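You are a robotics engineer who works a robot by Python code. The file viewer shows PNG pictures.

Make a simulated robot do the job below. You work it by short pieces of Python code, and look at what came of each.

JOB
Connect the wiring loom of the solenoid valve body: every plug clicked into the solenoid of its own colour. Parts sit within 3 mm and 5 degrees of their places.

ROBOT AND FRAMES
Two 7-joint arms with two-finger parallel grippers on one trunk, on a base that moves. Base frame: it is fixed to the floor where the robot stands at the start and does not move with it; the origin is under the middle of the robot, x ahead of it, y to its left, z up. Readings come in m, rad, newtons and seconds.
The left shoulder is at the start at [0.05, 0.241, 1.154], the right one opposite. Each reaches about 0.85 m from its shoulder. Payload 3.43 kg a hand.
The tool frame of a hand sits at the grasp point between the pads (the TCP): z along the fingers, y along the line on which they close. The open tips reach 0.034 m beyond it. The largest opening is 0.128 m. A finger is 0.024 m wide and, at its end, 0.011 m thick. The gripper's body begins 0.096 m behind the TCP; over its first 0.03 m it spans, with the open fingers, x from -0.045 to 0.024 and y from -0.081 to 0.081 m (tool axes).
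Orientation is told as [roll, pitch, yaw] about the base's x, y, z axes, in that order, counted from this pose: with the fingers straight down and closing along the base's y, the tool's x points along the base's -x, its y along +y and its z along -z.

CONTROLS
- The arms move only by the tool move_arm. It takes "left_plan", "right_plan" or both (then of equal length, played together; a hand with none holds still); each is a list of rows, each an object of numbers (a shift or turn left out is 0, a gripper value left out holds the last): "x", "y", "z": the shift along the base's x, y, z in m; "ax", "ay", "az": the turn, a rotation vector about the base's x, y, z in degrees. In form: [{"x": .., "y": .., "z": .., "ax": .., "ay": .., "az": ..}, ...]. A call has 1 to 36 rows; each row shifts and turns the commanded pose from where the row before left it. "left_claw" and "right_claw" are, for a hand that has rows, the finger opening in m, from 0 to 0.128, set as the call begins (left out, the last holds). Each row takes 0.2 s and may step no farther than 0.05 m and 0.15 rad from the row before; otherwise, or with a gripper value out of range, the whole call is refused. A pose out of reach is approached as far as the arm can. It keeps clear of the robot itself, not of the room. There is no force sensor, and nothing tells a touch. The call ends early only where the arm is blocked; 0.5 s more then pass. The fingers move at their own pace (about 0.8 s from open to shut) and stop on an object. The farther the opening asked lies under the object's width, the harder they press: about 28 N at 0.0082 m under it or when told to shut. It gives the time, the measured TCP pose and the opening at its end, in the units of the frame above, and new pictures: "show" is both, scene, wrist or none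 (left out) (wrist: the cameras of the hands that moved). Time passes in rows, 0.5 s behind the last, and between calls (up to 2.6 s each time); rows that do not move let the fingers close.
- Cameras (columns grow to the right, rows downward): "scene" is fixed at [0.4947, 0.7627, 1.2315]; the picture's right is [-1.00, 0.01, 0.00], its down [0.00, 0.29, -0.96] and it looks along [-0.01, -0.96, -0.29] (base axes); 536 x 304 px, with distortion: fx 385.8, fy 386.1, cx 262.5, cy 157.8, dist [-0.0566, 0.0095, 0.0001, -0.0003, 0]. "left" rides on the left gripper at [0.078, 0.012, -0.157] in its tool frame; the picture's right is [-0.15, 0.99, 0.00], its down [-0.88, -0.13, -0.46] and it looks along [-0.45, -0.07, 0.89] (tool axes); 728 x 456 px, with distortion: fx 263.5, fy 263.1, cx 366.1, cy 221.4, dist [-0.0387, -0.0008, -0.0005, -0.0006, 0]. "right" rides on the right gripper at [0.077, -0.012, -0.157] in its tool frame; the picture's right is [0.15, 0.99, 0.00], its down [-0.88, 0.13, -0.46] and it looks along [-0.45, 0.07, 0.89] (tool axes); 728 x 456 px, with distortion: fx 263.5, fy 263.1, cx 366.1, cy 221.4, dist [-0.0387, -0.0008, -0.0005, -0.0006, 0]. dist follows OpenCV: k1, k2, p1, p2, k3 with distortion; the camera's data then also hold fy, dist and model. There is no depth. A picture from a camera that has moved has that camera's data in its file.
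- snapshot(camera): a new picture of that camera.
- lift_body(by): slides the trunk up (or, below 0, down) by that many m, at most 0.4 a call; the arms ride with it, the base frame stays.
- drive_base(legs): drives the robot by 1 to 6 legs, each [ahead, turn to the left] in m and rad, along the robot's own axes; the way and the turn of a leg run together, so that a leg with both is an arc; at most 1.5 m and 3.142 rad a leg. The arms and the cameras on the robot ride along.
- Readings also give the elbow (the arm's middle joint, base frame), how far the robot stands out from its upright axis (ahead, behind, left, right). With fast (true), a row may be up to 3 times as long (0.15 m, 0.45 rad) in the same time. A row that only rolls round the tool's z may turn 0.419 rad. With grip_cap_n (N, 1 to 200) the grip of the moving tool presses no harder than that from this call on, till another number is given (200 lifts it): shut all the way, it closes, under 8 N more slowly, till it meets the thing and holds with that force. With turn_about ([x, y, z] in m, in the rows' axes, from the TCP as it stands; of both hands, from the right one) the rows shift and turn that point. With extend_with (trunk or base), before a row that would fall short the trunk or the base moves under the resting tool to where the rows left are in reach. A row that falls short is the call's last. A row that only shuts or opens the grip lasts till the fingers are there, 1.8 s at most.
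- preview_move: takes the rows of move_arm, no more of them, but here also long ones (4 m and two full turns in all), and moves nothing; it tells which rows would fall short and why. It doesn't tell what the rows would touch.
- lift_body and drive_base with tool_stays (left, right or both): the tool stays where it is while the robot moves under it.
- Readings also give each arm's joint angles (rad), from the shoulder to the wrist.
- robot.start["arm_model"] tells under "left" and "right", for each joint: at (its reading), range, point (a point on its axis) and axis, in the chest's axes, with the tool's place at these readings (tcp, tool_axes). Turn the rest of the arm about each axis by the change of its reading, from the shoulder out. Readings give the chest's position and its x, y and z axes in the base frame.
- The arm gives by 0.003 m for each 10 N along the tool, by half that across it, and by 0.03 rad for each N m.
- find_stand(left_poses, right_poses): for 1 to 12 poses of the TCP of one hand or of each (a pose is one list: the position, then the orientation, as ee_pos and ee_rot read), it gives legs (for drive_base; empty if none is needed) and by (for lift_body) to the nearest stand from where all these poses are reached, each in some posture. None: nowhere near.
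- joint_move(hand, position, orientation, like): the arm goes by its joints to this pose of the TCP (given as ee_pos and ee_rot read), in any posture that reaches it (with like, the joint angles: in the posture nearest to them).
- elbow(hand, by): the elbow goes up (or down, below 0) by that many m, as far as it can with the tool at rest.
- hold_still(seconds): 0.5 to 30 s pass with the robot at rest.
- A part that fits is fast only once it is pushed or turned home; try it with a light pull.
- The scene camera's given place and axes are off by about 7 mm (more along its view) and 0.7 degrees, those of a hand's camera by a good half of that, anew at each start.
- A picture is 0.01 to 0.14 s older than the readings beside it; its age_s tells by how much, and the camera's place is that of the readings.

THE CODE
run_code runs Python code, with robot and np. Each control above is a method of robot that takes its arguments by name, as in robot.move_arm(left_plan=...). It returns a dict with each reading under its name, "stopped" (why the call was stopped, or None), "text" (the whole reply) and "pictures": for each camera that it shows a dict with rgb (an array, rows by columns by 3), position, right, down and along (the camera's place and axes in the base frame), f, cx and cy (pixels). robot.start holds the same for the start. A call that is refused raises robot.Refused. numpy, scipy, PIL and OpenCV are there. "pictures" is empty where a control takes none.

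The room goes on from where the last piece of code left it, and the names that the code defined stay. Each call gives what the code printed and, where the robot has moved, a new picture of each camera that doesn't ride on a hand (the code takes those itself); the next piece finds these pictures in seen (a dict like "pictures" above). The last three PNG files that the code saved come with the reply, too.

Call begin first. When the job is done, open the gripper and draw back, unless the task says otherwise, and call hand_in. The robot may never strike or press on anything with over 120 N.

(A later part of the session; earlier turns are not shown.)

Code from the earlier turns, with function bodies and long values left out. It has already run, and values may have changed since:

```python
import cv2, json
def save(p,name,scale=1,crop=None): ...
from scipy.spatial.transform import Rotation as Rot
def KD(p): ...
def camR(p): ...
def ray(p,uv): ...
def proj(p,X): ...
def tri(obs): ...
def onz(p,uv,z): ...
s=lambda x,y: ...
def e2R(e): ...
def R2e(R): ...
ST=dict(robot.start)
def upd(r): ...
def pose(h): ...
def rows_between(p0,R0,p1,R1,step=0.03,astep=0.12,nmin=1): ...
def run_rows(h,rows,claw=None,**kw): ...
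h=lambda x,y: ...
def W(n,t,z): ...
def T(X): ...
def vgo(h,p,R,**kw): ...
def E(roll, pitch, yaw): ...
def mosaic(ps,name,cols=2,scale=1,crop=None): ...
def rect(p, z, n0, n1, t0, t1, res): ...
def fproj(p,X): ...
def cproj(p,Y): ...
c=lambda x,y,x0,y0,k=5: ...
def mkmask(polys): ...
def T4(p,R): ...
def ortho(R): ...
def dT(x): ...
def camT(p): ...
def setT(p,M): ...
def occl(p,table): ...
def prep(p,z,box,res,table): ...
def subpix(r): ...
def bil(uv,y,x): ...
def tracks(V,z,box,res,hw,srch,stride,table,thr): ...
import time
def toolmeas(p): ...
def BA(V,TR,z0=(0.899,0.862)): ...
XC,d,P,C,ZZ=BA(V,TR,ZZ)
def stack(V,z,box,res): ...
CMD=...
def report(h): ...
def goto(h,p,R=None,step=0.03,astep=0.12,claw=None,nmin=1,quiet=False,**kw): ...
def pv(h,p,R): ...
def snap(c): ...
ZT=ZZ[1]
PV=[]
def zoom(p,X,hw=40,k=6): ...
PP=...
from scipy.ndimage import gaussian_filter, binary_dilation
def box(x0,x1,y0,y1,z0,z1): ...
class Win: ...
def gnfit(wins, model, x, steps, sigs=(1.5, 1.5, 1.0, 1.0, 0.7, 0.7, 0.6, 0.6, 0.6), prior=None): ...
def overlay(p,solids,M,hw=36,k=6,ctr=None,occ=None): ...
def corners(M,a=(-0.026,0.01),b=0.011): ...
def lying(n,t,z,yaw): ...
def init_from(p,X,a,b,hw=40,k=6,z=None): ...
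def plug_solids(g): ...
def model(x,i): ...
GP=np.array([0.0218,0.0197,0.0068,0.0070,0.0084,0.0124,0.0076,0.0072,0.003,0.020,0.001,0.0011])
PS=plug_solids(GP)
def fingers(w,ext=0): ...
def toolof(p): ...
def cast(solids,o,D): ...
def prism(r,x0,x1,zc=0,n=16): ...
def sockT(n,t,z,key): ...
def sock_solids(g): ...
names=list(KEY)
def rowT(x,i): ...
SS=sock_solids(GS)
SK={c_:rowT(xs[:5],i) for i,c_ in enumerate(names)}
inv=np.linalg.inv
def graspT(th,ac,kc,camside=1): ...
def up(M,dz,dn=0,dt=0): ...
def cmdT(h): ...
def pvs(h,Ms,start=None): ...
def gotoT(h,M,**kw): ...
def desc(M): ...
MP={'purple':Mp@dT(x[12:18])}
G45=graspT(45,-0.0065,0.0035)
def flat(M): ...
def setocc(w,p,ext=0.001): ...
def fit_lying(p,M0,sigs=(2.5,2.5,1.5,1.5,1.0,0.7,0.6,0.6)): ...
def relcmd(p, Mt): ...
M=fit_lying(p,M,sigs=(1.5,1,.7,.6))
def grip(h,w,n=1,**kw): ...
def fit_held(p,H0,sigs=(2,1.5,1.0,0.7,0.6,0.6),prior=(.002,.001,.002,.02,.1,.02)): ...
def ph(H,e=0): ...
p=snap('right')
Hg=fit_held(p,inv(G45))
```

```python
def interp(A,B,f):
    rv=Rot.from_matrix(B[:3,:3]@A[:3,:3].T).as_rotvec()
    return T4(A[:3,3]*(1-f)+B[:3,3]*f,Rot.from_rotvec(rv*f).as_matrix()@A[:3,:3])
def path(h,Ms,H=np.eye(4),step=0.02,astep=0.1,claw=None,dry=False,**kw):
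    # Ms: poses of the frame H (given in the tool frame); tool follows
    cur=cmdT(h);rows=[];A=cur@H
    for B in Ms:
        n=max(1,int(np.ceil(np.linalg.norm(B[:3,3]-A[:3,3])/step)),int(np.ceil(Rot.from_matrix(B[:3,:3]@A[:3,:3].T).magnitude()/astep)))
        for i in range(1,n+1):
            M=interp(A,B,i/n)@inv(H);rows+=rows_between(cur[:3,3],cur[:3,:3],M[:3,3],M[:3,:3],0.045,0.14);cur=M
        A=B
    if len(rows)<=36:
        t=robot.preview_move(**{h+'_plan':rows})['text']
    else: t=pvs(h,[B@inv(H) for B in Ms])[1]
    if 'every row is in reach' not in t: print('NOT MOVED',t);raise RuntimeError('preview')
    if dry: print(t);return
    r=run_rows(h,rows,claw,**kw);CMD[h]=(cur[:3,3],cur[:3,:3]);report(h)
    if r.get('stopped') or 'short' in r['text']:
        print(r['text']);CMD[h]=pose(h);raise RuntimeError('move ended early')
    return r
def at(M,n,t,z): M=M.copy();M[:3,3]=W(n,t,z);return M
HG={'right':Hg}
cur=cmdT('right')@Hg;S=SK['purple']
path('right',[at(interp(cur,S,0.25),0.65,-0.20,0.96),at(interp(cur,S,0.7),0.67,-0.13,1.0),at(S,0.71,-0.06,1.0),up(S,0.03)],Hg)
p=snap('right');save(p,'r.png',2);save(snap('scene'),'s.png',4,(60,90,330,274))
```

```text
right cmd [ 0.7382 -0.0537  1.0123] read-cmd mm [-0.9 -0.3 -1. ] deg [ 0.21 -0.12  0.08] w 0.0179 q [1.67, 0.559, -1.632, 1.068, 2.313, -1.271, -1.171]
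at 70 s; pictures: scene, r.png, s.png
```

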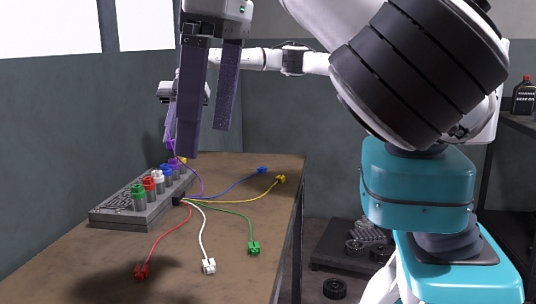

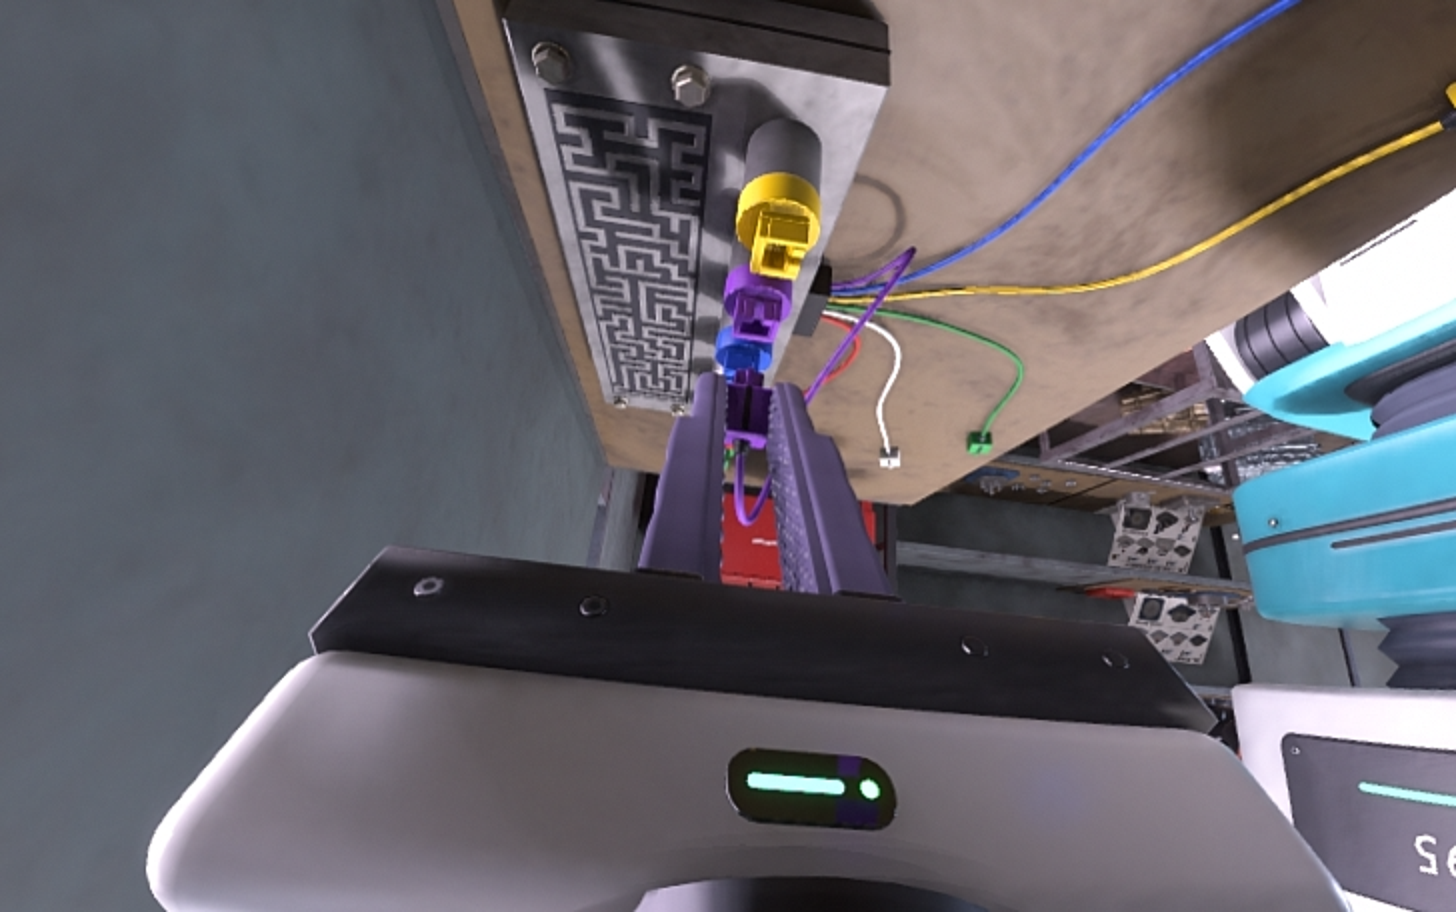

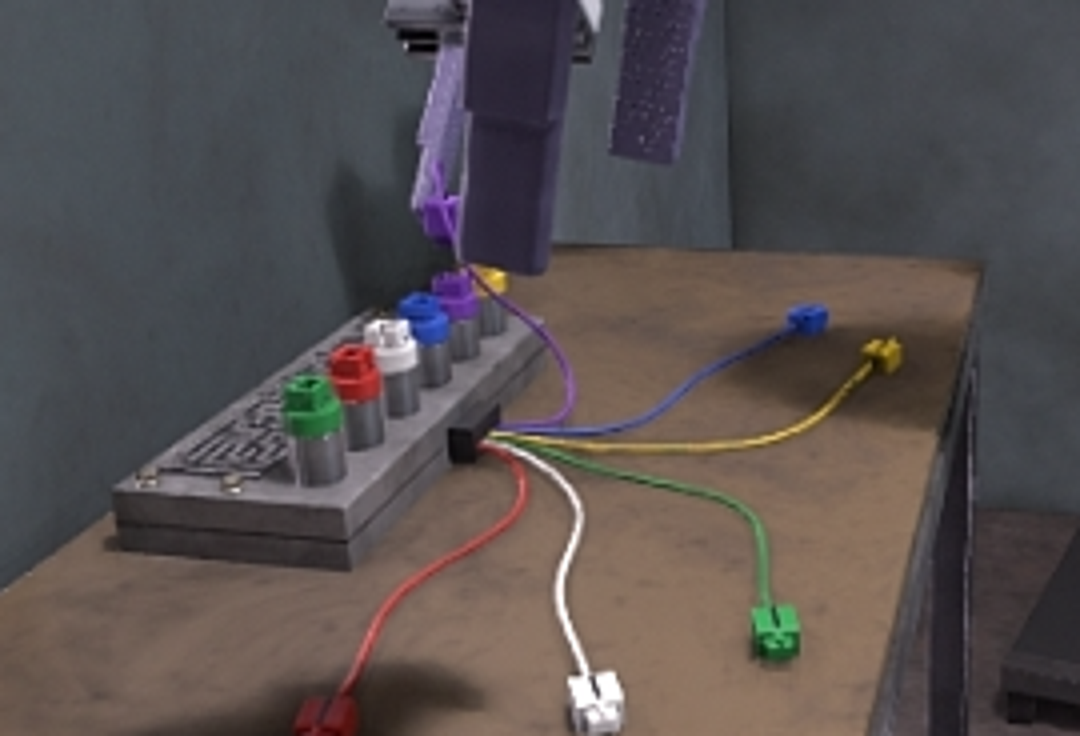

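```python
def camat(h,n,t,z,R): return T4(W(n,t,z)-R@XC[h][:3,3],R)
Mv=camat('left',0.54,0.06,1.02,E(0,-55,0));print(T(Mv[:3,3]))
path('left',[T4(W(0.62,0.2,1.09),E(0,-40,0)),Mv],claw=0.0,step=0.03)
path('right',[up(S,0.014)],Hg,step=0.008)
pl=snap('left');pr=snap('right');save(pl,'l.png',2)
def both(ps,S,Mp_,hw=30,k=8):
    ims=[]
    for p in ps:
        c_=S[:3,3]+[0,0,0.006]
        ims+= [zoom(p,c_,hw,k),overlay(p,PS,Mp_,hw,k,ctr=c_,occ=[(SS[:5],S,(255,255,0))])]
    mosaic(ims,'z.png',2)
both([pl,pr],S,toolof(pr)@Hg)
```

```text
[0.7165 0.0419 0.9883]
left cmd [0.7165 0.0419 0.9883] read-cmd mm [ 0.5 -3.4  1.9] deg [0.03 0.57 0.45] w 0.0 q [1.689, 0.206, -1.758, 1.784, 0.691, -1.463, 1.717]
right cmd [ 0.7382 -0.0537  0.9963] read-cmd mm [ 0.7  0.6 -2. ] deg [ 0.21 -0.12 -0.03] w 0.0179 q [1.639, 0.557, -1.627, 1.068, 2.299, -1.251, -1.185]
at 75 s; pictures: scene, l.png, z.png
```

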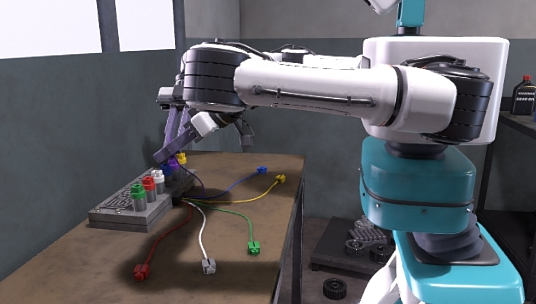

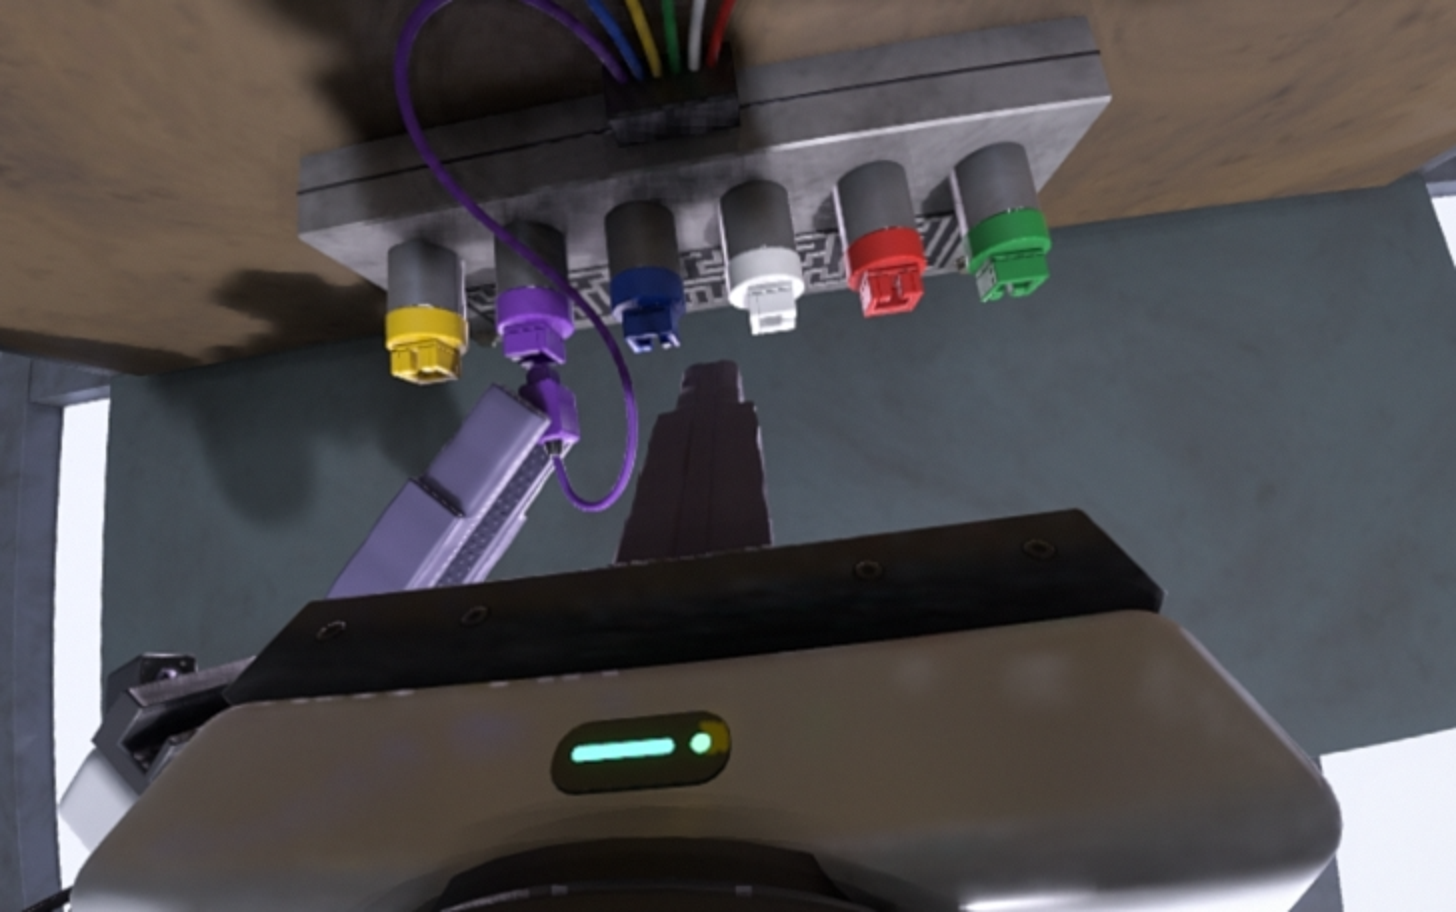

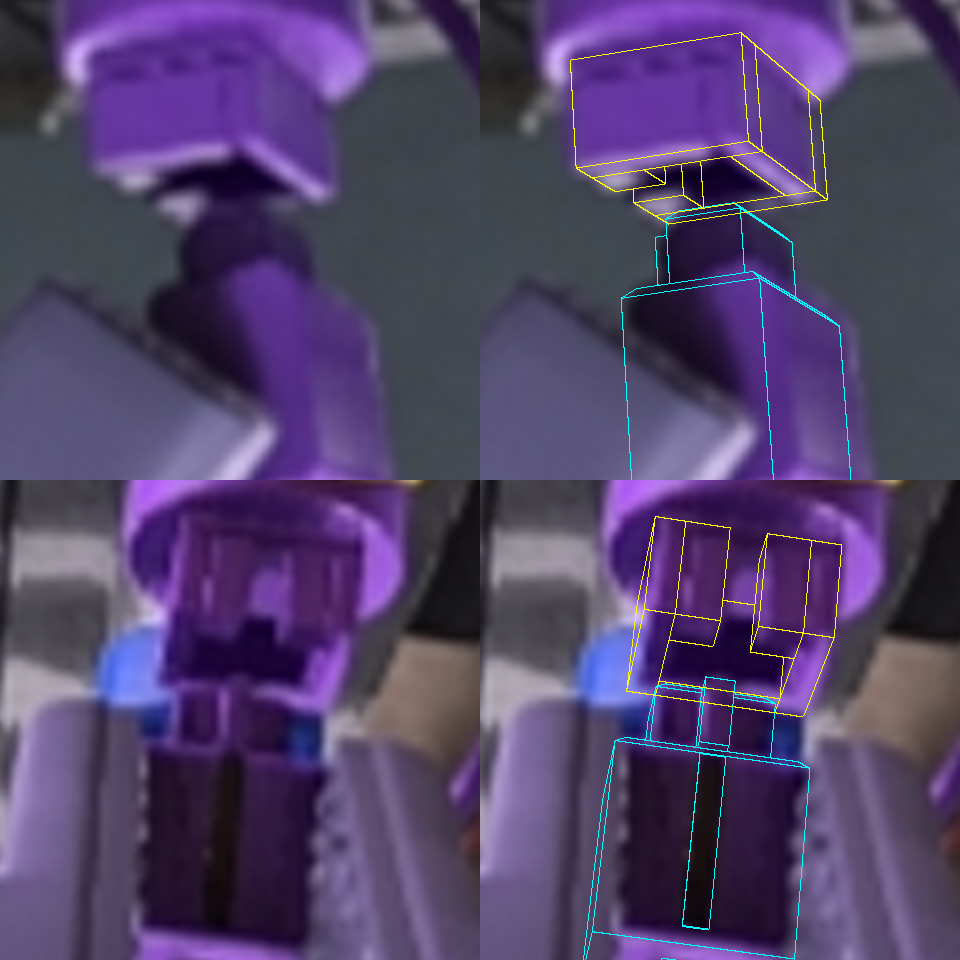

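```python
class Win2(Win):
    def setup(s,solids,M,sig):
        Win.setup(s,solids,M,sig)
        lab,nb=s.labels(solids,M);ids=[i for i in np.unique(lab) if i>0]
        s.yy,s.xx=np.meshgrid(np.arange(s.H*s.ss)//s.ss,np.arange(s.W*s.ss)//s.ss,indexing='ij')
        s.F=np.tile(s.col[:,None,None,:],(1,s.H,s.W,1))
        if sig<1.05:
            cov={i:(s.blur(lab==i,sig)**3*s.valid).astype(np.float32) for i in ids}
            for it in range(2):
                r=s.Ib-s.render(solids,M)
                for i in ids:
                    s.F[i,...,:3]+=cv2.GaussianBlur(r*cov[i][...,None],(0,0),2.5)/(cv2.GaussianBlur(cov[i],(0,0),2.5)[...,None]+0.02)
    def render(s,solids,M):
        A=s.blur(s.F[s.labels(solids,M)[0],s.yy,s.xx],s.sig);return A[...,:3]+(1-A[...,3:])*s.B
def xf(solids,M):
    # solids given in frame M -> parent frame
    out=[]
    for S_ in solids:
        n=S_[:,:3]@M[:3,:3].T;out.append(np.c_[n,S_[:,3]+n@M[:3,3]])
    return out
def handsolids(w): return fingers(w,0)+[box(-0.012,0.012,sg*w/2 if sg>0 else -w/2-0.018,w/2+0.018 if sg>0 else -w/2,-0.096,-0.002) for sg in(1,-1)]+[box(-0.045,0.024,-0.081,0.081,-0.2,-0.094)]
def worldocc(tools,extra=()):
    so=[]
    for M,w in tools: so+=xf(handsolids(w),M)
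    return so+list(extra)
def castocc(w,so,maskit=False):
    w.occ=cast(so,w.o,w.D)[1]
DONE={}
def localise(p,tools,extra=(),use=None,sigs=(1.5,1.5,1.0,0.8,0.6,0.6)):
    wins=[];Ms=[]
    for c_ in (use or names):
        S_=SK[c_];uv=fproj(p,S_[:3,3])[0];Y=(S_[:3,3]-p['position'])@camR(p)
        if not(25<uv[0]<700 and 25<uv[1]<290 and 0.05<Y[2]<0.3): continue
        w=Win2(p,corners(S_,(0,0.022),0.014),pad=5,ss=2)
        others=[s_ for o in names if o!=c_ for s_ in xf(SS,SK[o])]+[s_ for o in DONE for s_ in xf(PS,DONE[o])]
        castocc(w,worldocc(tools,extra)+others)
        lab=w.labels(SS,S_)[0];o_=w.occ;w.occ=None;lab0=w.labels(SS,S_)[0];w.occ=o_
        if (lab>0).sum()<0.5*(lab0>0).sum(): continue
        w.valid=~binary_dilation(w.blur((lab0>0)&(lab==0),0.3)>0.1,iterations=2)
        wins.append(w);Ms.append(S_)
    C0=camT(p);Tc=T4(np.mean([M[:3,3] for M in Ms],0),np.eye(3))
    D=lambda x:Tc@dT(x)@inv(Tc)
    x,e=gnfit(wins,lambda x,i:(SS,D(x)@Ms[i]),np.zeros(6),[.0003]*3+[.004]*3,sigs,prior=[.002]*3+[.002]*3)
    setT(p,inv(D(x))@C0);print(p['h'],'loc',len(wins),np.round(T(x[:3])*1000,2),np.degrees(x[3:]).round(2),round(e,1))
def rel(S_,M):
    Rr=inv(S_)@M;tip=Rr@[GP[4],0,0,1]
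    print('nose tip in socket frame mm (depth,side,key):',np.round(tip[:3]*1000,2),' root',np.round(Rr[:3,3]*1000,2),' rot deg (about a,s,k)',np.degrees(Rot.from_matrix(Rr[:3,:3]).as_rotvec()).round(2))
def fit_plug(ps,M0,tools,S_=None,sigs=(1.5,1.5,1.0,1.0,0.8,0.6,0.6,0.6),prior=(.003,.003,.003,.03,.1,.03)):
    wins=[]
    for p in ps:
        w=Win2(p,corners(M0,(-0.03,0.012)),pad=6,ss=3)
        tl=[(toolof(p) if np.linalg.norm(M[:3,3]-toolof(p)[:3,3])<0.02 else M,max(wd,0.0192) if wd>0.015 else wd) for M,wd in tools]
        castocc(w,worldocc(tl));wins.append(w)
    def model(x,i):
        M=M0@dT(x)
        return (PS if S_ is None else PS+xf(SS,inv(M)@S_)),M
    x,e=gnfit(wins,model,np.zeros(6),[.0003]*3+[.025]*3,sigs,prior=prior)
    print('plug fit',np.round(x[:3]*1000,2),np.degrees(x[3:]).round(2),round(e,1));return M0@dT(x)
t0=time.time()
M0=toolof(pr)@Hg
tools=[(toolof(pr),pr['w']),(toolof(pl),pl['w'])]
localise(pl,tools,xf(PS,M0));localise(pr,tools,xf(PS,M0))
tools=[(toolof(pr),pr['w']),(toolof(pl),pl['w'])]
M=fit_plug([pl,pr],toolof(pr)@Hg,tools,S);rel(S,M);ph(inv(toolof(pr))@M);both([pl,pr],S,M);print(time.time()-t0)
```

```text
left loc 6 [-1.29 -0.58 -0.54] [-0.15 -0.    0.2 ] 6.7
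right loc 2 [-0.16 -2.82  1.2 ] [-0.11  0.03 -0.06] 9.2
plug fit [-0.33 -0.17 -0.18] [ 0.45  1.74 -1.23] 7.5
nose tip in socket frame mm (depth,side,key): [-3.03  0.85 -3.93]  root [-11.42   1.01  -3.63]  rot deg (about a,s,k) [ 0.32  2.01 -1.09]
held: tip in plug [-6.13  0.38  2.03] theta 49.8 tool y in plug [ 0.0227 -0.9997  0.012 ] e 0
7.03784966468811
at 75 s; pictures: z.png
```

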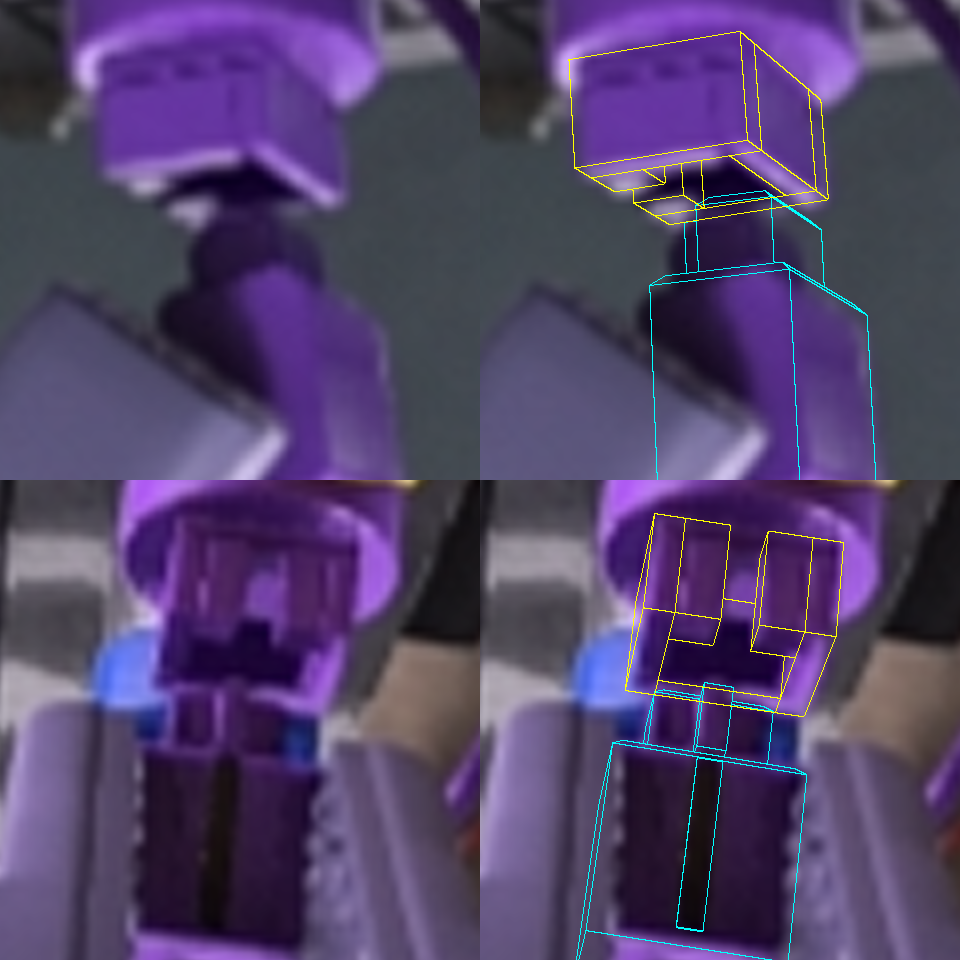

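```python
class Win2(Win):
    def setup(s,solids,M,sig):
        lab,nb=s.labels(solids,M);s.sig=sig;cov=s.blur(lab>0,0.3)
        ex=int(round(0.6+2.4*sig))
        oc=np.zeros((s.H,s.W),np.float32)
        if s.occ is not None: oc=s.blur((np.isfinite(s.occ).reshape(lab.shape))&(lab==0),0.3)
        out=(~binary_dilation(cov>0.05,iterations=ex)).astype(np.float32)
        def inpaint(mk):
            B=np.zeros_like(s.I);wt=np.zeros(mk.shape+(1,),np.float32)
            for sg,w in((1.5,1),(4,1e-2),(12,1e-5)):
                B+=w*cv2.GaussianBlur(s.I*mk[...,None],(0,0),sg);wt+=w*cv2.GaussianBlur(mk,(0,0),sg)[...,None]
            return B/(wt+1e-15)
        s.B=inpaint(out*(oc<0.1)) if (out*(oc<0.1)).sum()>20 else inpaint(out)
        s.m=binary_dilation(cov>0.05,iterations=ex+1)&s.valid&~binary_dilation(oc>0.3,iterations=1 if sig<1.05 else 2)
        s.Ib=cv2.GaussianBlur(s.I,(0,0),max(0.01,np.sqrt(max(sig**2-0.5**2,0))))
        s.wn=(70/(cv2.GaussianBlur(s.I.mean(2),(0,0),2.5)+20))[s.m][:,None]
        ids=[i for i in np.unique(lab) if i>0];A=np.stack([s.blur(lab==i,sig)[s.m] for i in ids],1)
        y=s.Ib[s.m]-(1-A.sum(1))[:,None]*s.B[s.m];mean=np.median(s.I[cov>0.9],0)
        lam=0.3 if sig<1.05 else 1.5
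        col=np.linalg.solve(A.T@A+lam*np.eye(len(ids)),A.T@y+lam*mean)
        s.col=np.tile(np.r_[mean,1],(nb,1)).astype(np.float32);s.col[ids,:3]=np.clip(col,0,255);s.col[0]=0
        s.yy,s.xx=np.meshgrid(np.arange(s.H*s.ss)//s.ss,np.arange(s.W*s.ss)//s.ss,indexing='ij')
        s.F=np.tile(s.col[:,None,None,:],(1,s.H,s.W,1))
        if sig<0.85:
            cv_={i:(s.blur(lab==i,sig)**3*s.m).astype(np.float32) for i in ids}
            for it in range(2):
                r=s.Ib-s.render(solids,M)
                for i in ids: s.F[i,...,:3]+=cv2.GaussianBlur(r*cv_[i][...,None],(0,0),2.5)/(cv2.GaussianBlur(cv_[i],(0,0),2.5)[...,None]+0.03)
    def render(s,solids,M):
        A=s.blur(s.F[s.labels(solids,M)[0],s.yy,s.xx],s.sig);return A[...,:3]+(1-A[...,3:])*s.B
    def res(s,solids,M):
        r=(s.render(solids,M)-s.Ib)[s.m]*s.wn;mu=r.mean(1,keepdims=True)
        return (1.5*(r-mu*(0.75 if s.sig>1.05 else 0.55))).ravel()
def gnfit(wins,model,x,steps,sigs,prior=None,pw0=400):
    x=np.array(x,float);steps=np.array(steps,float);x00=x.copy()
    for sig in sigs:
        for i,w in enumerate(wins): w.setup(*model(x,i),sig)
        F=lambda x:np.concatenate([w.res(*model(x,i)) for i,w in enumerate(wins)])
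        r=F(x);J=np.stack([(F(x+np.eye(len(x))[k]*steps[k])-F(x-np.eye(len(x))[k]*steps[k]))/2 for k in range(len(x))],1)
        wt=1/(1+(r/12)**2);Hh=(J*wt[:,None]).T@J;g=(J*wt[:,None]).T@r
        pw=(steps/np.array(prior))**2*pw0 if prior is not None else np.zeros(len(x))
        Hh=Hh+np.diag(pw);g=g+pw*(x-x00)/steps
        dx=-np.linalg.solve(Hh+1e-4*np.diag(np.diag(Hh))+1e-3*np.eye(len(x)),g)
        cost=lambda x:(144*np.log1p((F(x)/12)**2)).sum()+(pw*((x-x00)/steps)**2).sum()
        c_=[x+np.clip(a*dx,-6,6)*steps for a in(0.7,1.5,3)]
        x=min(c_,key=cost)
    return x,float(np.sqrt(np.mean(r**2)))
def reset(p): setT(p,toolmeas(p)@XC[p['h']])
def fit_plug(ps,M0,tools,S_=None,sigs=(2,2,1.5,1.5,1.0,1.0,0.8,0.6,0.6,0.6),prior=(.003,.003,.003,.02,.1,.02)):
    wins=[]
    for p in ps:
        w=Win2(p,corners(M0,(-0.03,0.012)),pad=10,ss=2)
        tl=[(toolof(p) if np.linalg.norm(M[:3,3]-toolof(p)[:3,3])<0.02 else M,wd) for M,wd in tools]
        castocc(w,worldocc(tl));wins.append(w)
    def model(x,i):
        M=M0@dT(x)
        return (PS if S_ is None else PS+xf(SS,inv(M)@S_)),M
    x,e=gnfit(wins,model,np.zeros(6),[.0004]*3+[.035]*3,sigs,prior=prior)
    print('plug fit',np.round(x[:3]*1000,2),np.degrees(x[3:]).round(2),round(e,1));return M0@dT(x)
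def measure(ps,hold,S_,H,show=True):
    for p in ps: reset(p)
    ph_=[p for p in ps if p['h']==hold][0];M0=toolof(ph_)@H
    tools=[(toolof(p),p['w']) for p in ps]
    for p in ps: localise(p,tools,xf(PS,M0))
    tools=[(toolof(p),p['w']) for p in ps]
    M=fit_plug(ps,toolof(ph_)@H,tools,S_);rel(S_,M);H=inv(toolof(ph_))@M;ph(H)
    if show: both(ps,S_,M)
    return M,H
t0=time.time()
M,H_=measure([pl,pr],'right',S,inv(G45));print(time.time()-t0)
```

```text
left loc 6 [-1.51 -0.6  -0.49] [-0.19 -0.07  0.17] 5.6
right loc 2 [-0.21 -2.76  0.95] [-0.23 -0.06 -0.11] 6.8
plug fit [-0.34 -0.41  1.33] [ 1.26  2.8  -1.22] 5.7
nose tip in socket frame mm (depth,side,key): [-3.11  0.98 -3.19]  root [-11.51   1.14  -3.17]  rot deg (about a,s,k) [ 0.89  0.13 -1.07]
held: tip in plug [-6.27  0.33  1.86] theta 47.8 tool y in plug [ 0.0207 -0.9995  0.0225] e 0
6.8543541431427
at 75 s; pictures: z.png
```

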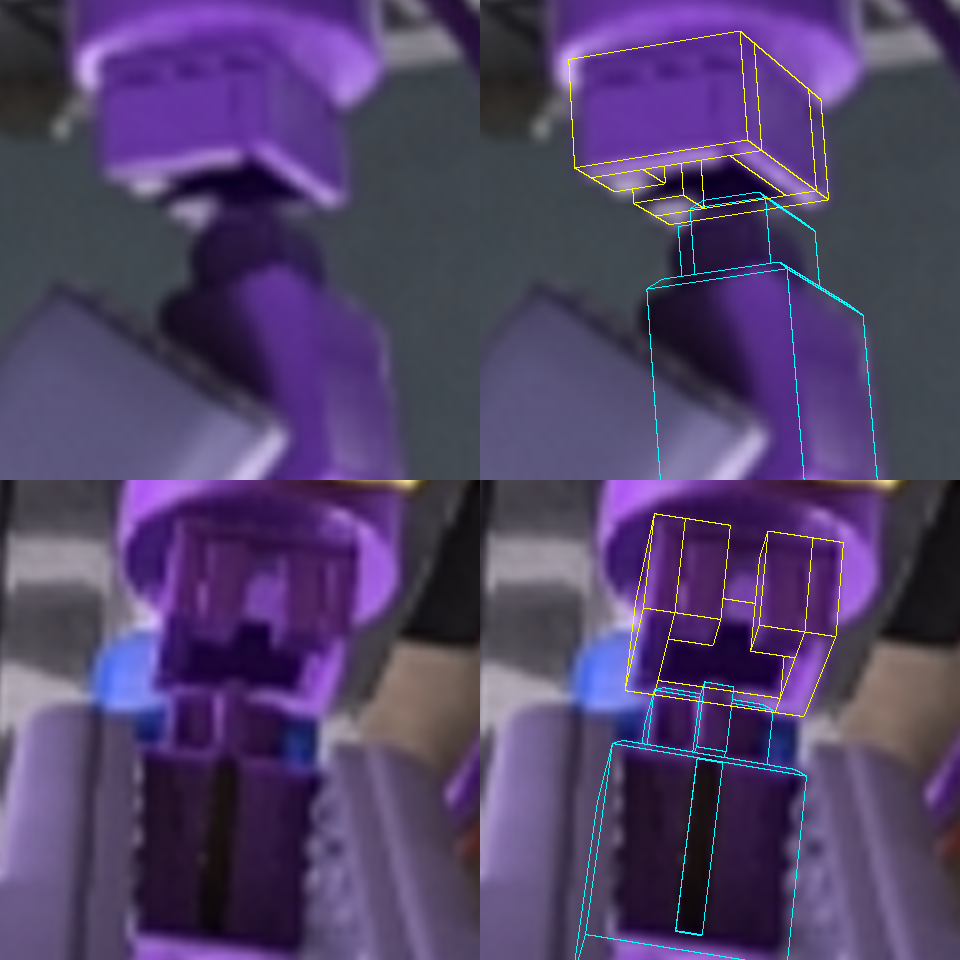

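```python
def bbox(x0,x1,y0,y1,z0,z1,bl,bf,br=0):
    q=np.sqrt(.5);P_=[box(x0,x1,y0,y1,z0,z1)]
    if bl: P_.append([[0,q*a,q*b,q*((y1 if a>0 else -y0)+(z1 if b>0 else -z0)-bl)] for a in(1,-1) for b in(1,-1)])
    for sx,xx,bb in((1,x1,bf),(-1,-x0,br)):
        if bb: P_.append([[sx*q,q,0,q*(xx+y1-bb)],[sx*q,-q,0,q*(xx-y0-bb)],[sx*q,0,q,q*(xx+z1-bb)],[sx*q,0,-q,q*(xx-z0-bb)]])
    return np.vstack(P_)
def plug_solids(g):
    Lb,Wb,Hb0,Hb1,Ln,Wn,Hn,Hr,Wr,Ls,c,cb,bl,bn=g
    return [bbox(-Lb,0,-Wb/2,Wb/2,-Hb0,Hb1,bl,cb,bl),bbox(0,Ln,-Wn/2,Wn/2,-Hn/2,Hn/2,bn,c),bbox(0,Ln-0.0005,-Wr/2,Wr/2,0,Hr,0,0.0008),
            box(-Ls,-cb-0.0002,-0.0013,0.0013,0,Hb1+0.0002),prism(0.0028,-Lb-0.005,-Lb,n=6),prism(0.0017,-Lb-0.012,-Lb-0.005,n=6)]
G0=np.array([0.0218,0.0198,0.0068,0.0070,0.0084,0.0124,0.0076,0.0085,0.003,0.020,0.001,0.0011,0.0007,0.0005]);PS=plug_solids(G0)
n_,t_,y_=init_from(PV[3],PP['yellow'],(1173-960,648-480),(1303-960,720-480),z=ZT+0.014);MP['yellow']=lying(n_,t_,ZT+0.0068,y_)@dT([0.001,0,0,0,0,0])
n_,t_,y_=init_from(PV[3],PP['blue'],(170,686-480),(285,758-480),z=ZT+0.014);MP['blue']=lying(n_,t_,ZT+0.0068,y_)@dT([0.001,0,0,0,0,0])
obs=[(PV[0],'purple'),(PV[1],'purple'),(PV[2],'purple'),(PV[2],'blue'),(PV[2],'yellow'),(PV[3],'yellow'),(PV[4],'yellow'),(PV[4],'blue')]
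M0s=[];wins=[]
for p,c_ in obs:
    w=Win2(p,corners(MP[c_],(-0.03,0.01)),pad=12,ss=2);M0=MP[c_]
    x,e=gnfit([w],lambda x,i:(PS,M0@dT(x)),np.zeros(6),[.0004]*3+[.03]*3,(2.5,2,1.5,1,1,.7),prior=[.003,.003,.002,.02,.02,.1])
    M0s.append(M0@dT(x));wins.append(Win2(p,corners(M0s[-1],(-0.03,0.01)),pad=5,ss=2))
t0=time.time()
g=G0.copy()
for it in range(4):
    g,e=gnfit(wins,lambda x,i:(plug_solids(x),M0s[i]),g,[.0003]*14,(0.9,0.6) if it<2 else (0.6,0.6),prior=[.002]*14)
    so=plug_solids(g)
    for i,w in enumerate(wins):
        x,e_=gnfit([w],lambda x,j:(so,M0s[i]@dT(x)),np.zeros(6),[.0003]*3+[.025]*3,(0.6,),prior=[.0005]*3+[.01]*3);M0s[i]=M0s[i]@dT(x)
    print(np.round(g*1000,2),e,time.time()-t0)
for M_ in M0s: print(desc(M_))
mosaic([overlay(p,so,M_,hw=36,k=5,ctr=M_[:3,3]-0.006*M_[:3,0]) for (p,c_),M_ in zip(obs,M0s)],'z.png',4)
mosaic([zoom(p,M_[:3,3]-0.006*M_[:3,0],hw=36,k=5) for (p,c_),M_ in zip(obs,M0s)],'z2.png',4)
```

```text
[ 0.4814 -0.1544  0.8778] [ 0.4862 -0.1365  0.8778] 0.018497192644698145
[ 0.5441 -0.2219  0.8778] [ 0.5513 -0.2054  0.8778] 0.017987120316546243
[21.86 19.85  7.2   7.16  8.4  12.3   7.76  7.56  2.93 20.02  1.12  1.07  0.85  0.39] 5.668146133422852 5.96395206451416
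[21.91 19.92  7.29  7.21  8.34 12.25  7.87  7.07  2.94 20.03  1.19  1.07  0.94  0.36] 5.43684196472168 10.135890245437622
[21.91 19.91  7.36  7.23  8.31 12.22  7.86  6.96  2.9  19.99  1.19  1.06  0.94  0.32] 5.34599494934082 14.770987272262573
[21.92 19.9   7.41  7.25  8.28 12.21  7.86  6.92  2.92 19.98  1.17  1.04  0.95  0.3 ] 5.310617446899414 19.320894718170166
pos [ 0.6494 -0.2599  0.8726] a [-0.173 -0.985 -0.006] k [-0.002 -0.006  1.   ]
pos [ 0.6475 -0.2598  0.8737] a [-0.169 -0.986 -0.008] k [-0.04  -0.002  0.999]
pos [ 0.6493 -0.2615  0.8702] a [-0.176 -0.984  0.01 ] k [0.002 0.01  1.   ]
pos [ 0.5453 -0.2311  0.8762] a [-0.369 -0.926  0.074] k [0.031 0.067 0.997]
pos [ 0.4831 -0.1633  0.8736] a [-0.279 -0.96   0.021] k [0.012 0.018 1.   ]
pos [ 0.4807 -0.1558  0.8698] a [-0.295 -0.955 -0.016] k [ 0.01 -0.02  1.  ]
pos [ 0.4808 -0.1563  0.8696] a [-0.295 -0.955 -0.021] k [-0.011 -0.018  1.   ]
pos [ 0.5429 -0.2237  0.8707] a [-0.412 -0.911 -0.031] k [-0.006 -0.031  0.999]
at 75 s; pictures: z.png, z2.png
```

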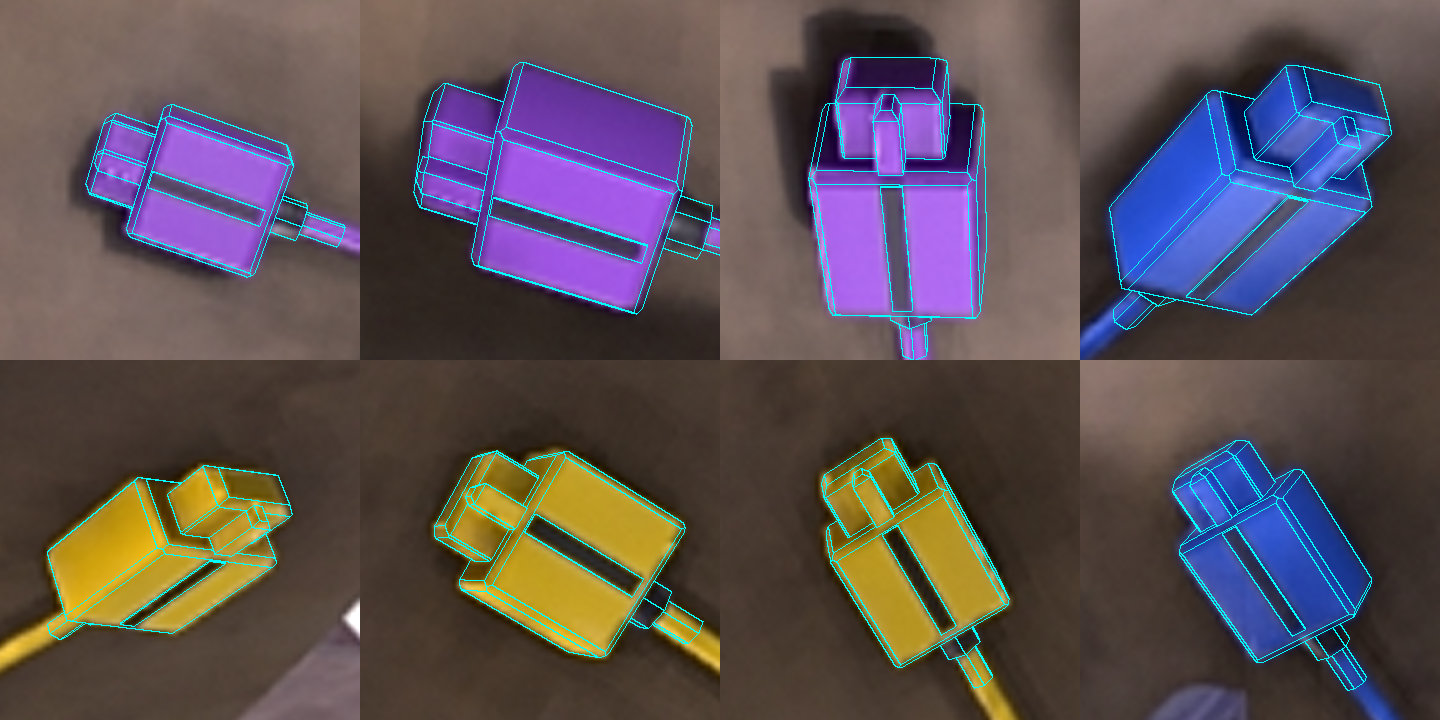

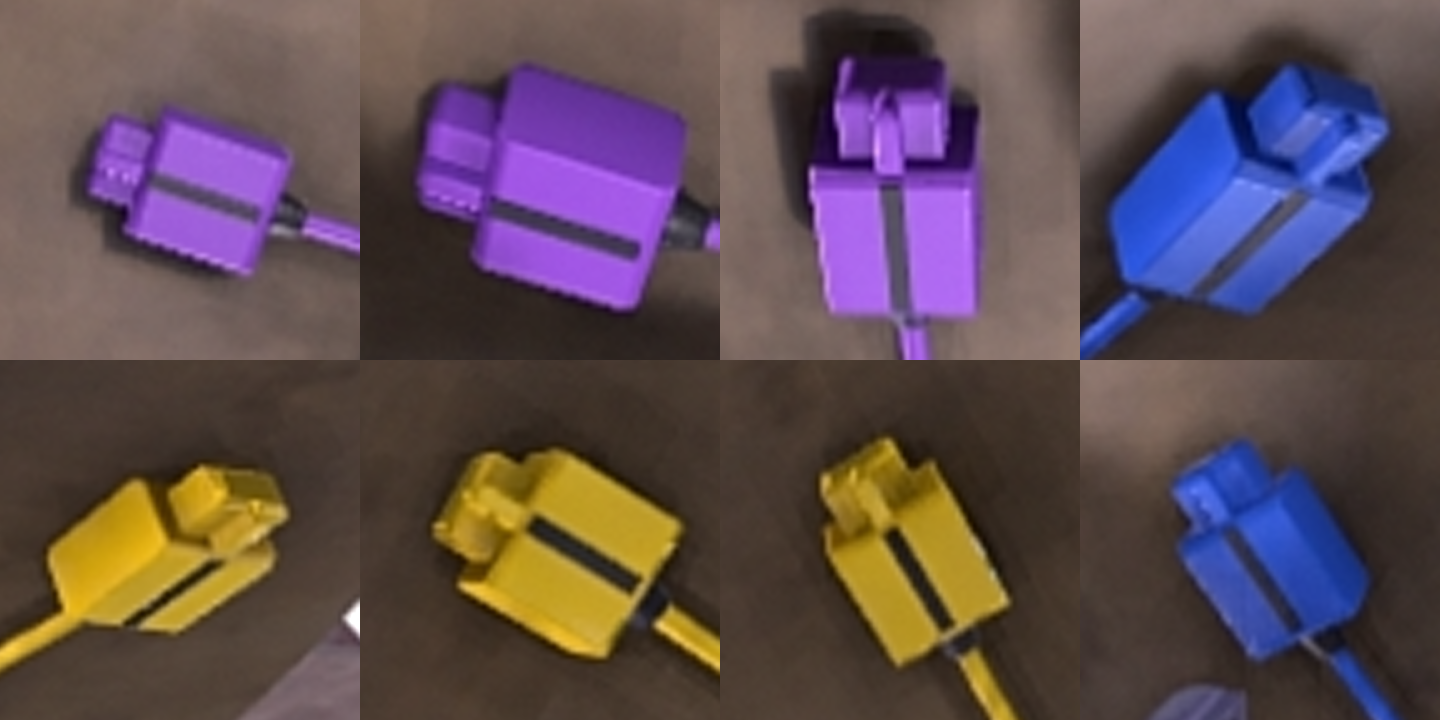

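```python
GP=g.copy();PS=plug_solids(GP)
def bright(im):
    f=im.astype(float)/255;f=f/np.percentile(f.max(2),97);return (np.clip(f,0,1)**0.6*255).astype(np.uint8)
def upright(p,X,im):
    a=fproj(p,[X,X+[0,0,0.01]]);d=a[1]-a[0];ang=np.degrees(np.arctan2(d[0],-d[1]))
    return np.ascontiguousarray(np.rot90(im,int(round(ang/90))))
def both(ps,S,Mp_,hw=34,k=7):
    ims=[]
    for p in ps:
        c_=S[:3,3]+[0,0,0.008];q=dict(p);q['rgb']=p['rgb']
        z0=bright(zoom(p,c_,hw,k));ov=overlay(p,PS,Mp_,hw,k,ctr=c_,occ=[(SS[:5],S,(255,255,0))])
        m=(ov!=zoom(p,c_,hw,k)).any(2);z1=z0.copy();z1[m]=ov[m]
        ims+=[upright(p,c_,z0),upright(p,c_,z1)]
    mosaic(ims,'z.png',2)
M,H_=measure([pl,pr],'right',S,inv(graspT(44,-0.0065,0.0045)))
```

```text
left loc 6 [-1.5  -0.61 -0.5 ] [-0.18 -0.03  0.18] 5.6
right loc 2 [-0.16 -3.18  1.27] [-0.33 -0.05 -0.09] 6.8
plug fit [-0.84 -0.14  3.14] [ 1.33  2.8  -0.74] 5.3
nose tip in socket frame mm (depth,side,key): [-3.47  1.29 -2.59]  root [-11.75   1.38  -2.7 ]  rot deg (about a,s,k) [ 0.98 -0.77 -0.59]
held: tip in plug [-5.72  0.1   1.08] theta 46.8 tool y in plug [ 0.0124 -0.9996  0.0234] e 0
at 75 s; pictures: z.png
```

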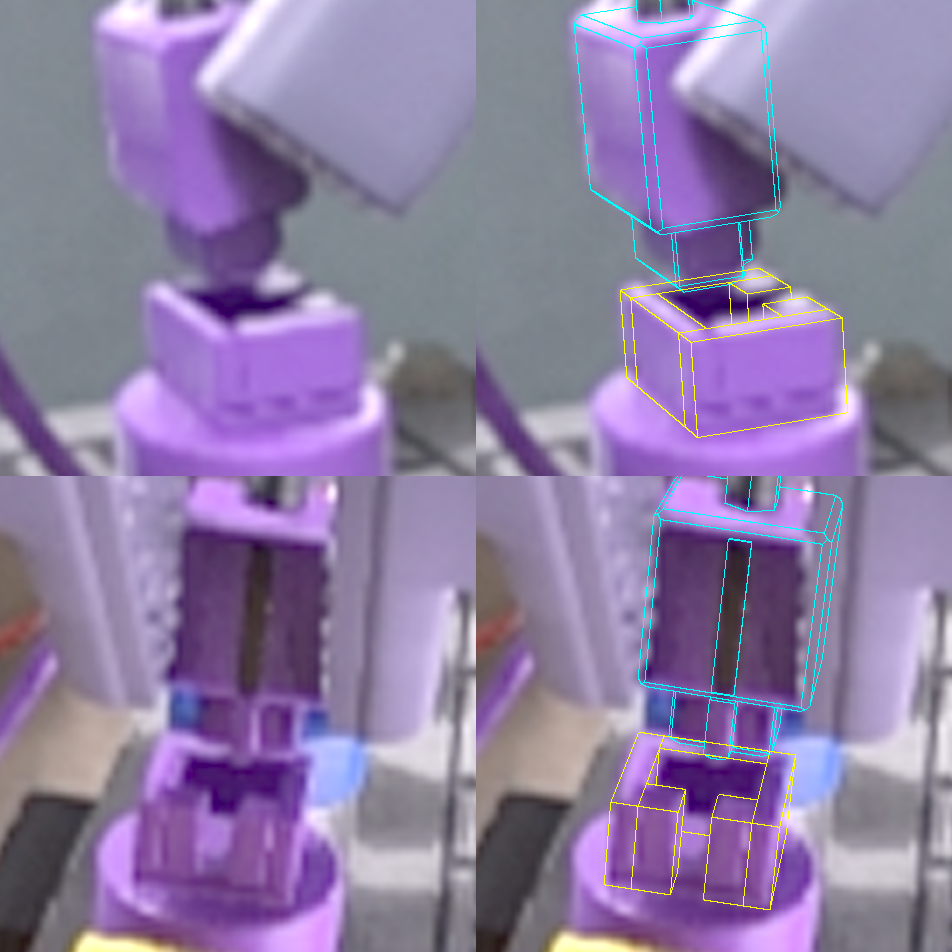

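```python
def about(pt,rvdeg): return T4(pt,np.eye(3))@dT(np.r_[0,0,0,np.radians(rvdeg)])@T4(-np.array(pt),np.eye(3))
def correct(h,M,Mgoal,**kw):
    # move the hand so that the plug (now at M) comes to Mgoal
    Hc=inv(cmdT(h))@M;return path(h,[Mgoal],Hc,**kw)
M2=M@about([-0.018,0,0],[-0.7,-1.8,0.4]);rel(S,M2)
correct('right',M2,up(S,GP[4]+0.003),step=0.004)
Hg=inv(toolof(pr))@M2
pl=snap('left');pr=snap('right')
M,H_=measure([pl,pr],'right',S,Hg)
```

```text
nose tip in socket frame mm (depth,side,key): [-3.49  1.47 -1.76]  root [-11.77   1.5   -2.13]  rot deg (about a,s,k) [ 0.27 -2.57 -0.21]
right cmd [ 0.7367 -0.0573  0.9946] read-cmd mm [ 0.9 -0.6 -1.7] deg [ 0.35 -0.41 -0.19] w 0.0179 q [1.611, 0.592, -1.602, 1.093, 2.32, -1.232, -1.213]
left loc 6 [-1.48 -0.69 -0.55] [-0.14 -0.09  0.24] 5.6
right loc 2 [ 0.56 -3.64  0.5 ] [-0.16  0.03 -0.  ] 6.6
plug fit [-0.11 -0.24 -0.34] [-0.57  1.91 -0.13] 5.8
nose tip in socket frame mm (depth,side,key): [-4.33 -0.81 -0.21]  root [-12.61  -0.84   0.07]  rot deg (about a,s,k) [-0.26  1.89  0.23]
held: tip in plug [-5.62  0.22  0.85] theta 46.9 tool y in plug [ 0.008  -1.      0.0013] e 0
at 76 s; pictures: scene, z.png
```

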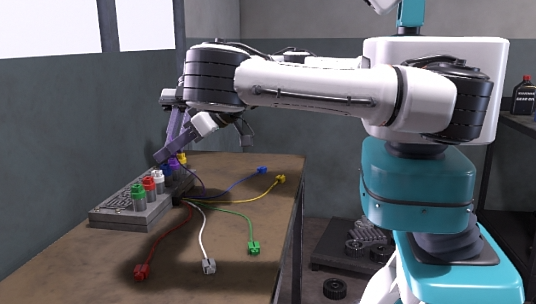

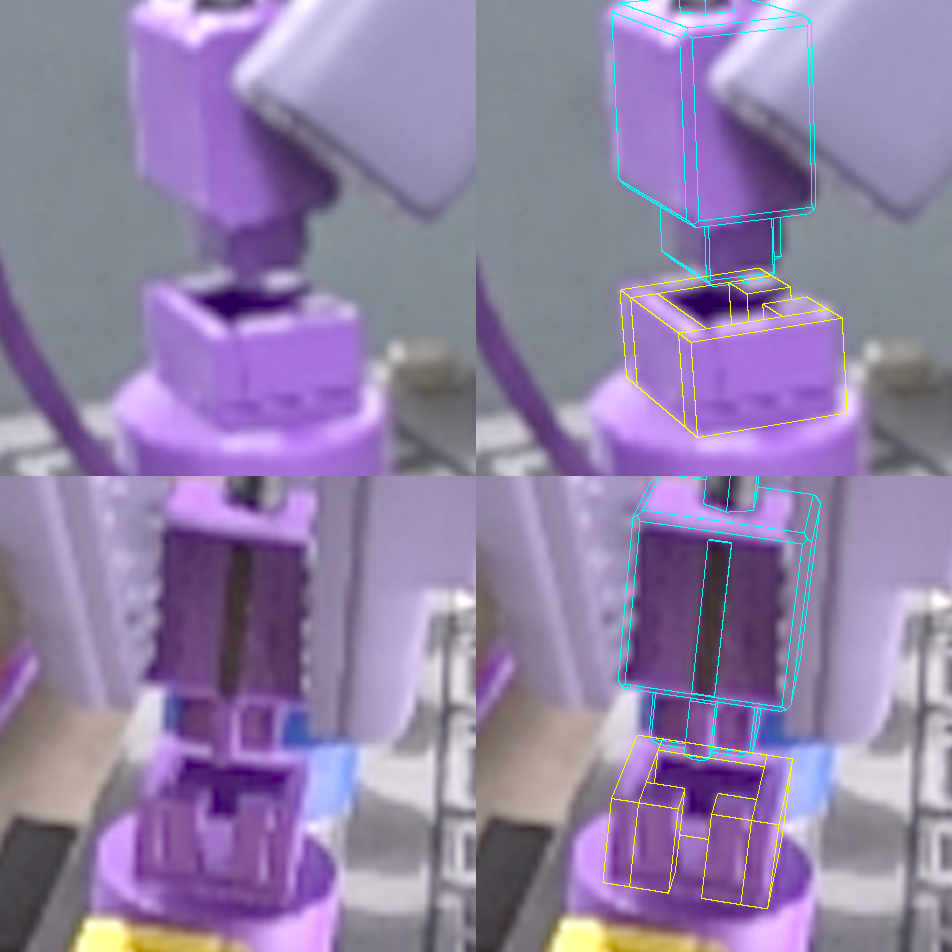

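```python
M2=M@about([-0.015,0,0],[0,-0.8,0]);rel(S,M2)
correct('right',M2,up(S,GP[4]+0.002),step=0.004)
Hg=inv(toolof(pr))@M2
gotoT('right',up(cmdT('right'),-0.005),step=0.0015)
pl=snap('left');pr=snap('right')
M,H_=measure([pl,pr],'right',S,Hg)
```

```text
nose tip in socket frame mm (depth,side,key): [-4.32 -0.81  0.12]  root [-12.6   -0.84   0.28]  rot deg (about a,s,k) [-0.26  1.09  0.24]
right cmd [ 0.7376 -0.0564  0.9928] read-cmd mm [ 0.8 -0.8 -1.4] deg [ 0.05 -0.26  0.25] w 0.0179 q [1.618, 0.574, -1.611, 1.077, 2.306, -1.243, -1.203]
right cmd [ 0.7376 -0.0564  0.9878] read-cmd mm [ 0.3 -0.2  1.7] deg [ 0.23 -0.34  0.22] w 0.0179 q [1.609, 0.578, -1.607, 1.082, 2.306, -1.237, -1.208]
left loc 6 [-1.37 -0.67 -0.66] [-0.11 -0.15  0.23] 5.5
right loc 2 [ 0.6  -4.09  0.84] [-0.12 -0.2  -0.02] 6.9
plug fit [-0.03 -0.04  0.02] [ 0.15  0.41 -0.25] 6.5
nose tip in socket frame mm (depth,side,key): [ 1.14 -0.38 -0.42]  root [-7.14 -0.32 -0.38]  rot deg (about a,s,k) [-0.21  0.29 -0.43]
held: tip in plug [-5.58  0.24  0.66] theta 46.5 tool y in plug [ 0.0124 -0.9999  0.0039] e 0
at 78 s; pictures: scene, z.png
```

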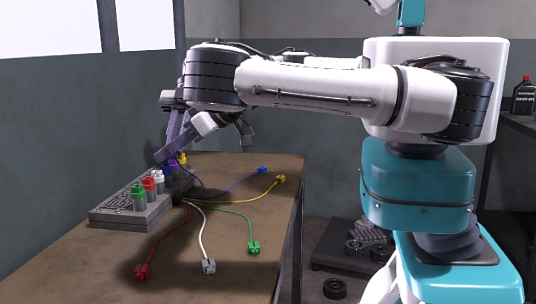

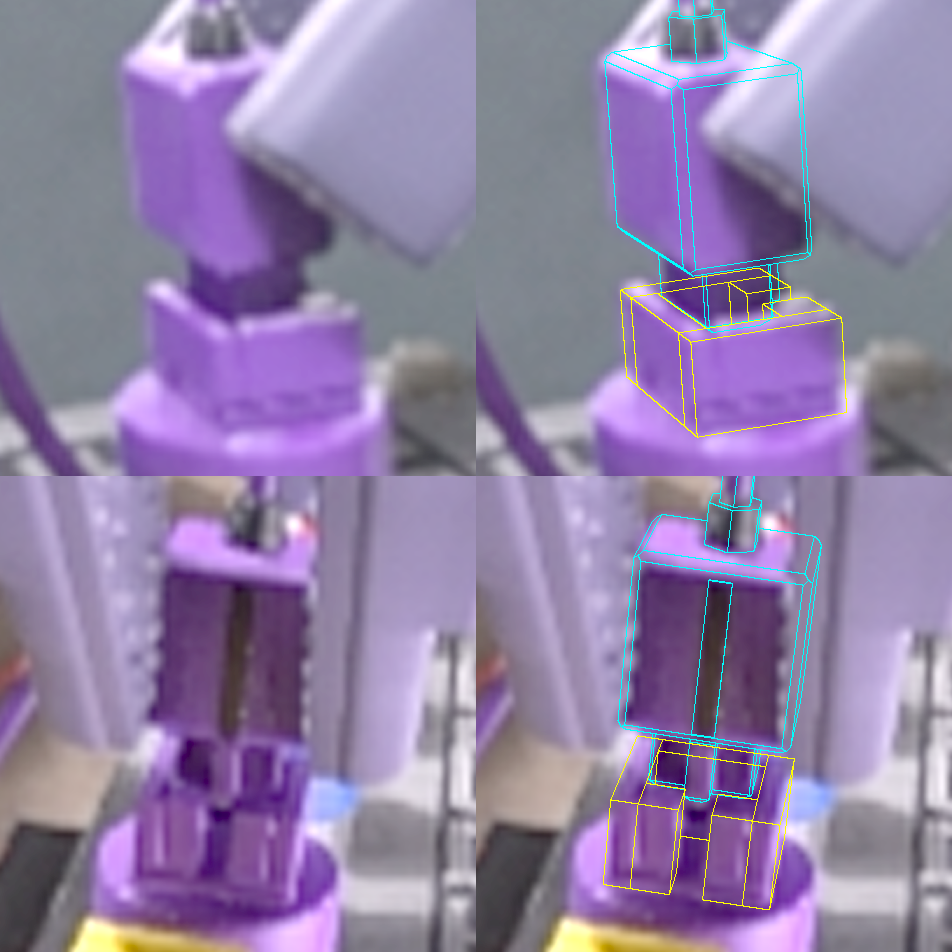

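```python
Hg=H_
gotoT('right',up(cmdT('right'),-0.003),step=0.001)
pl=snap('left');pr=snap('right')
M,H_=measure([pl,pr],'right',S,Hg)
```

```text
right cmd [ 0.7376 -0.0564  0.9848] read-cmd mm [0.1 0.1 3. ] deg [ 0.4  -0.46  0.11] w 0.0179 q [1.606, 0.579, -1.604, 1.082, 2.306, -1.236, -1.211]
left loc 6 [-0.97 -0.16 -0.77] [-0.08 -0.15  0.17] 5.4
right loc 2 [ 0.19 -4.02  0.64] [-0.19 -0.07 -0.1 ] 6.8
plug fit [-0.01  0.1   0.05] [ 0.76 -0.06  0.04] 6.4
nose tip in socket frame mm (depth,side,key): [ 2.02 -0.27 -0.56]  root [-6.26 -0.24 -0.49]  rot deg (about a,s,k) [ 0.62  0.48 -0.24]
held: tip in plug [-5.57  0.15  0.61] theta 46.5 tool y in plug [ 0.0117 -0.9998  0.0171] e 0
at 78 s; pictures: scene, z.png
```

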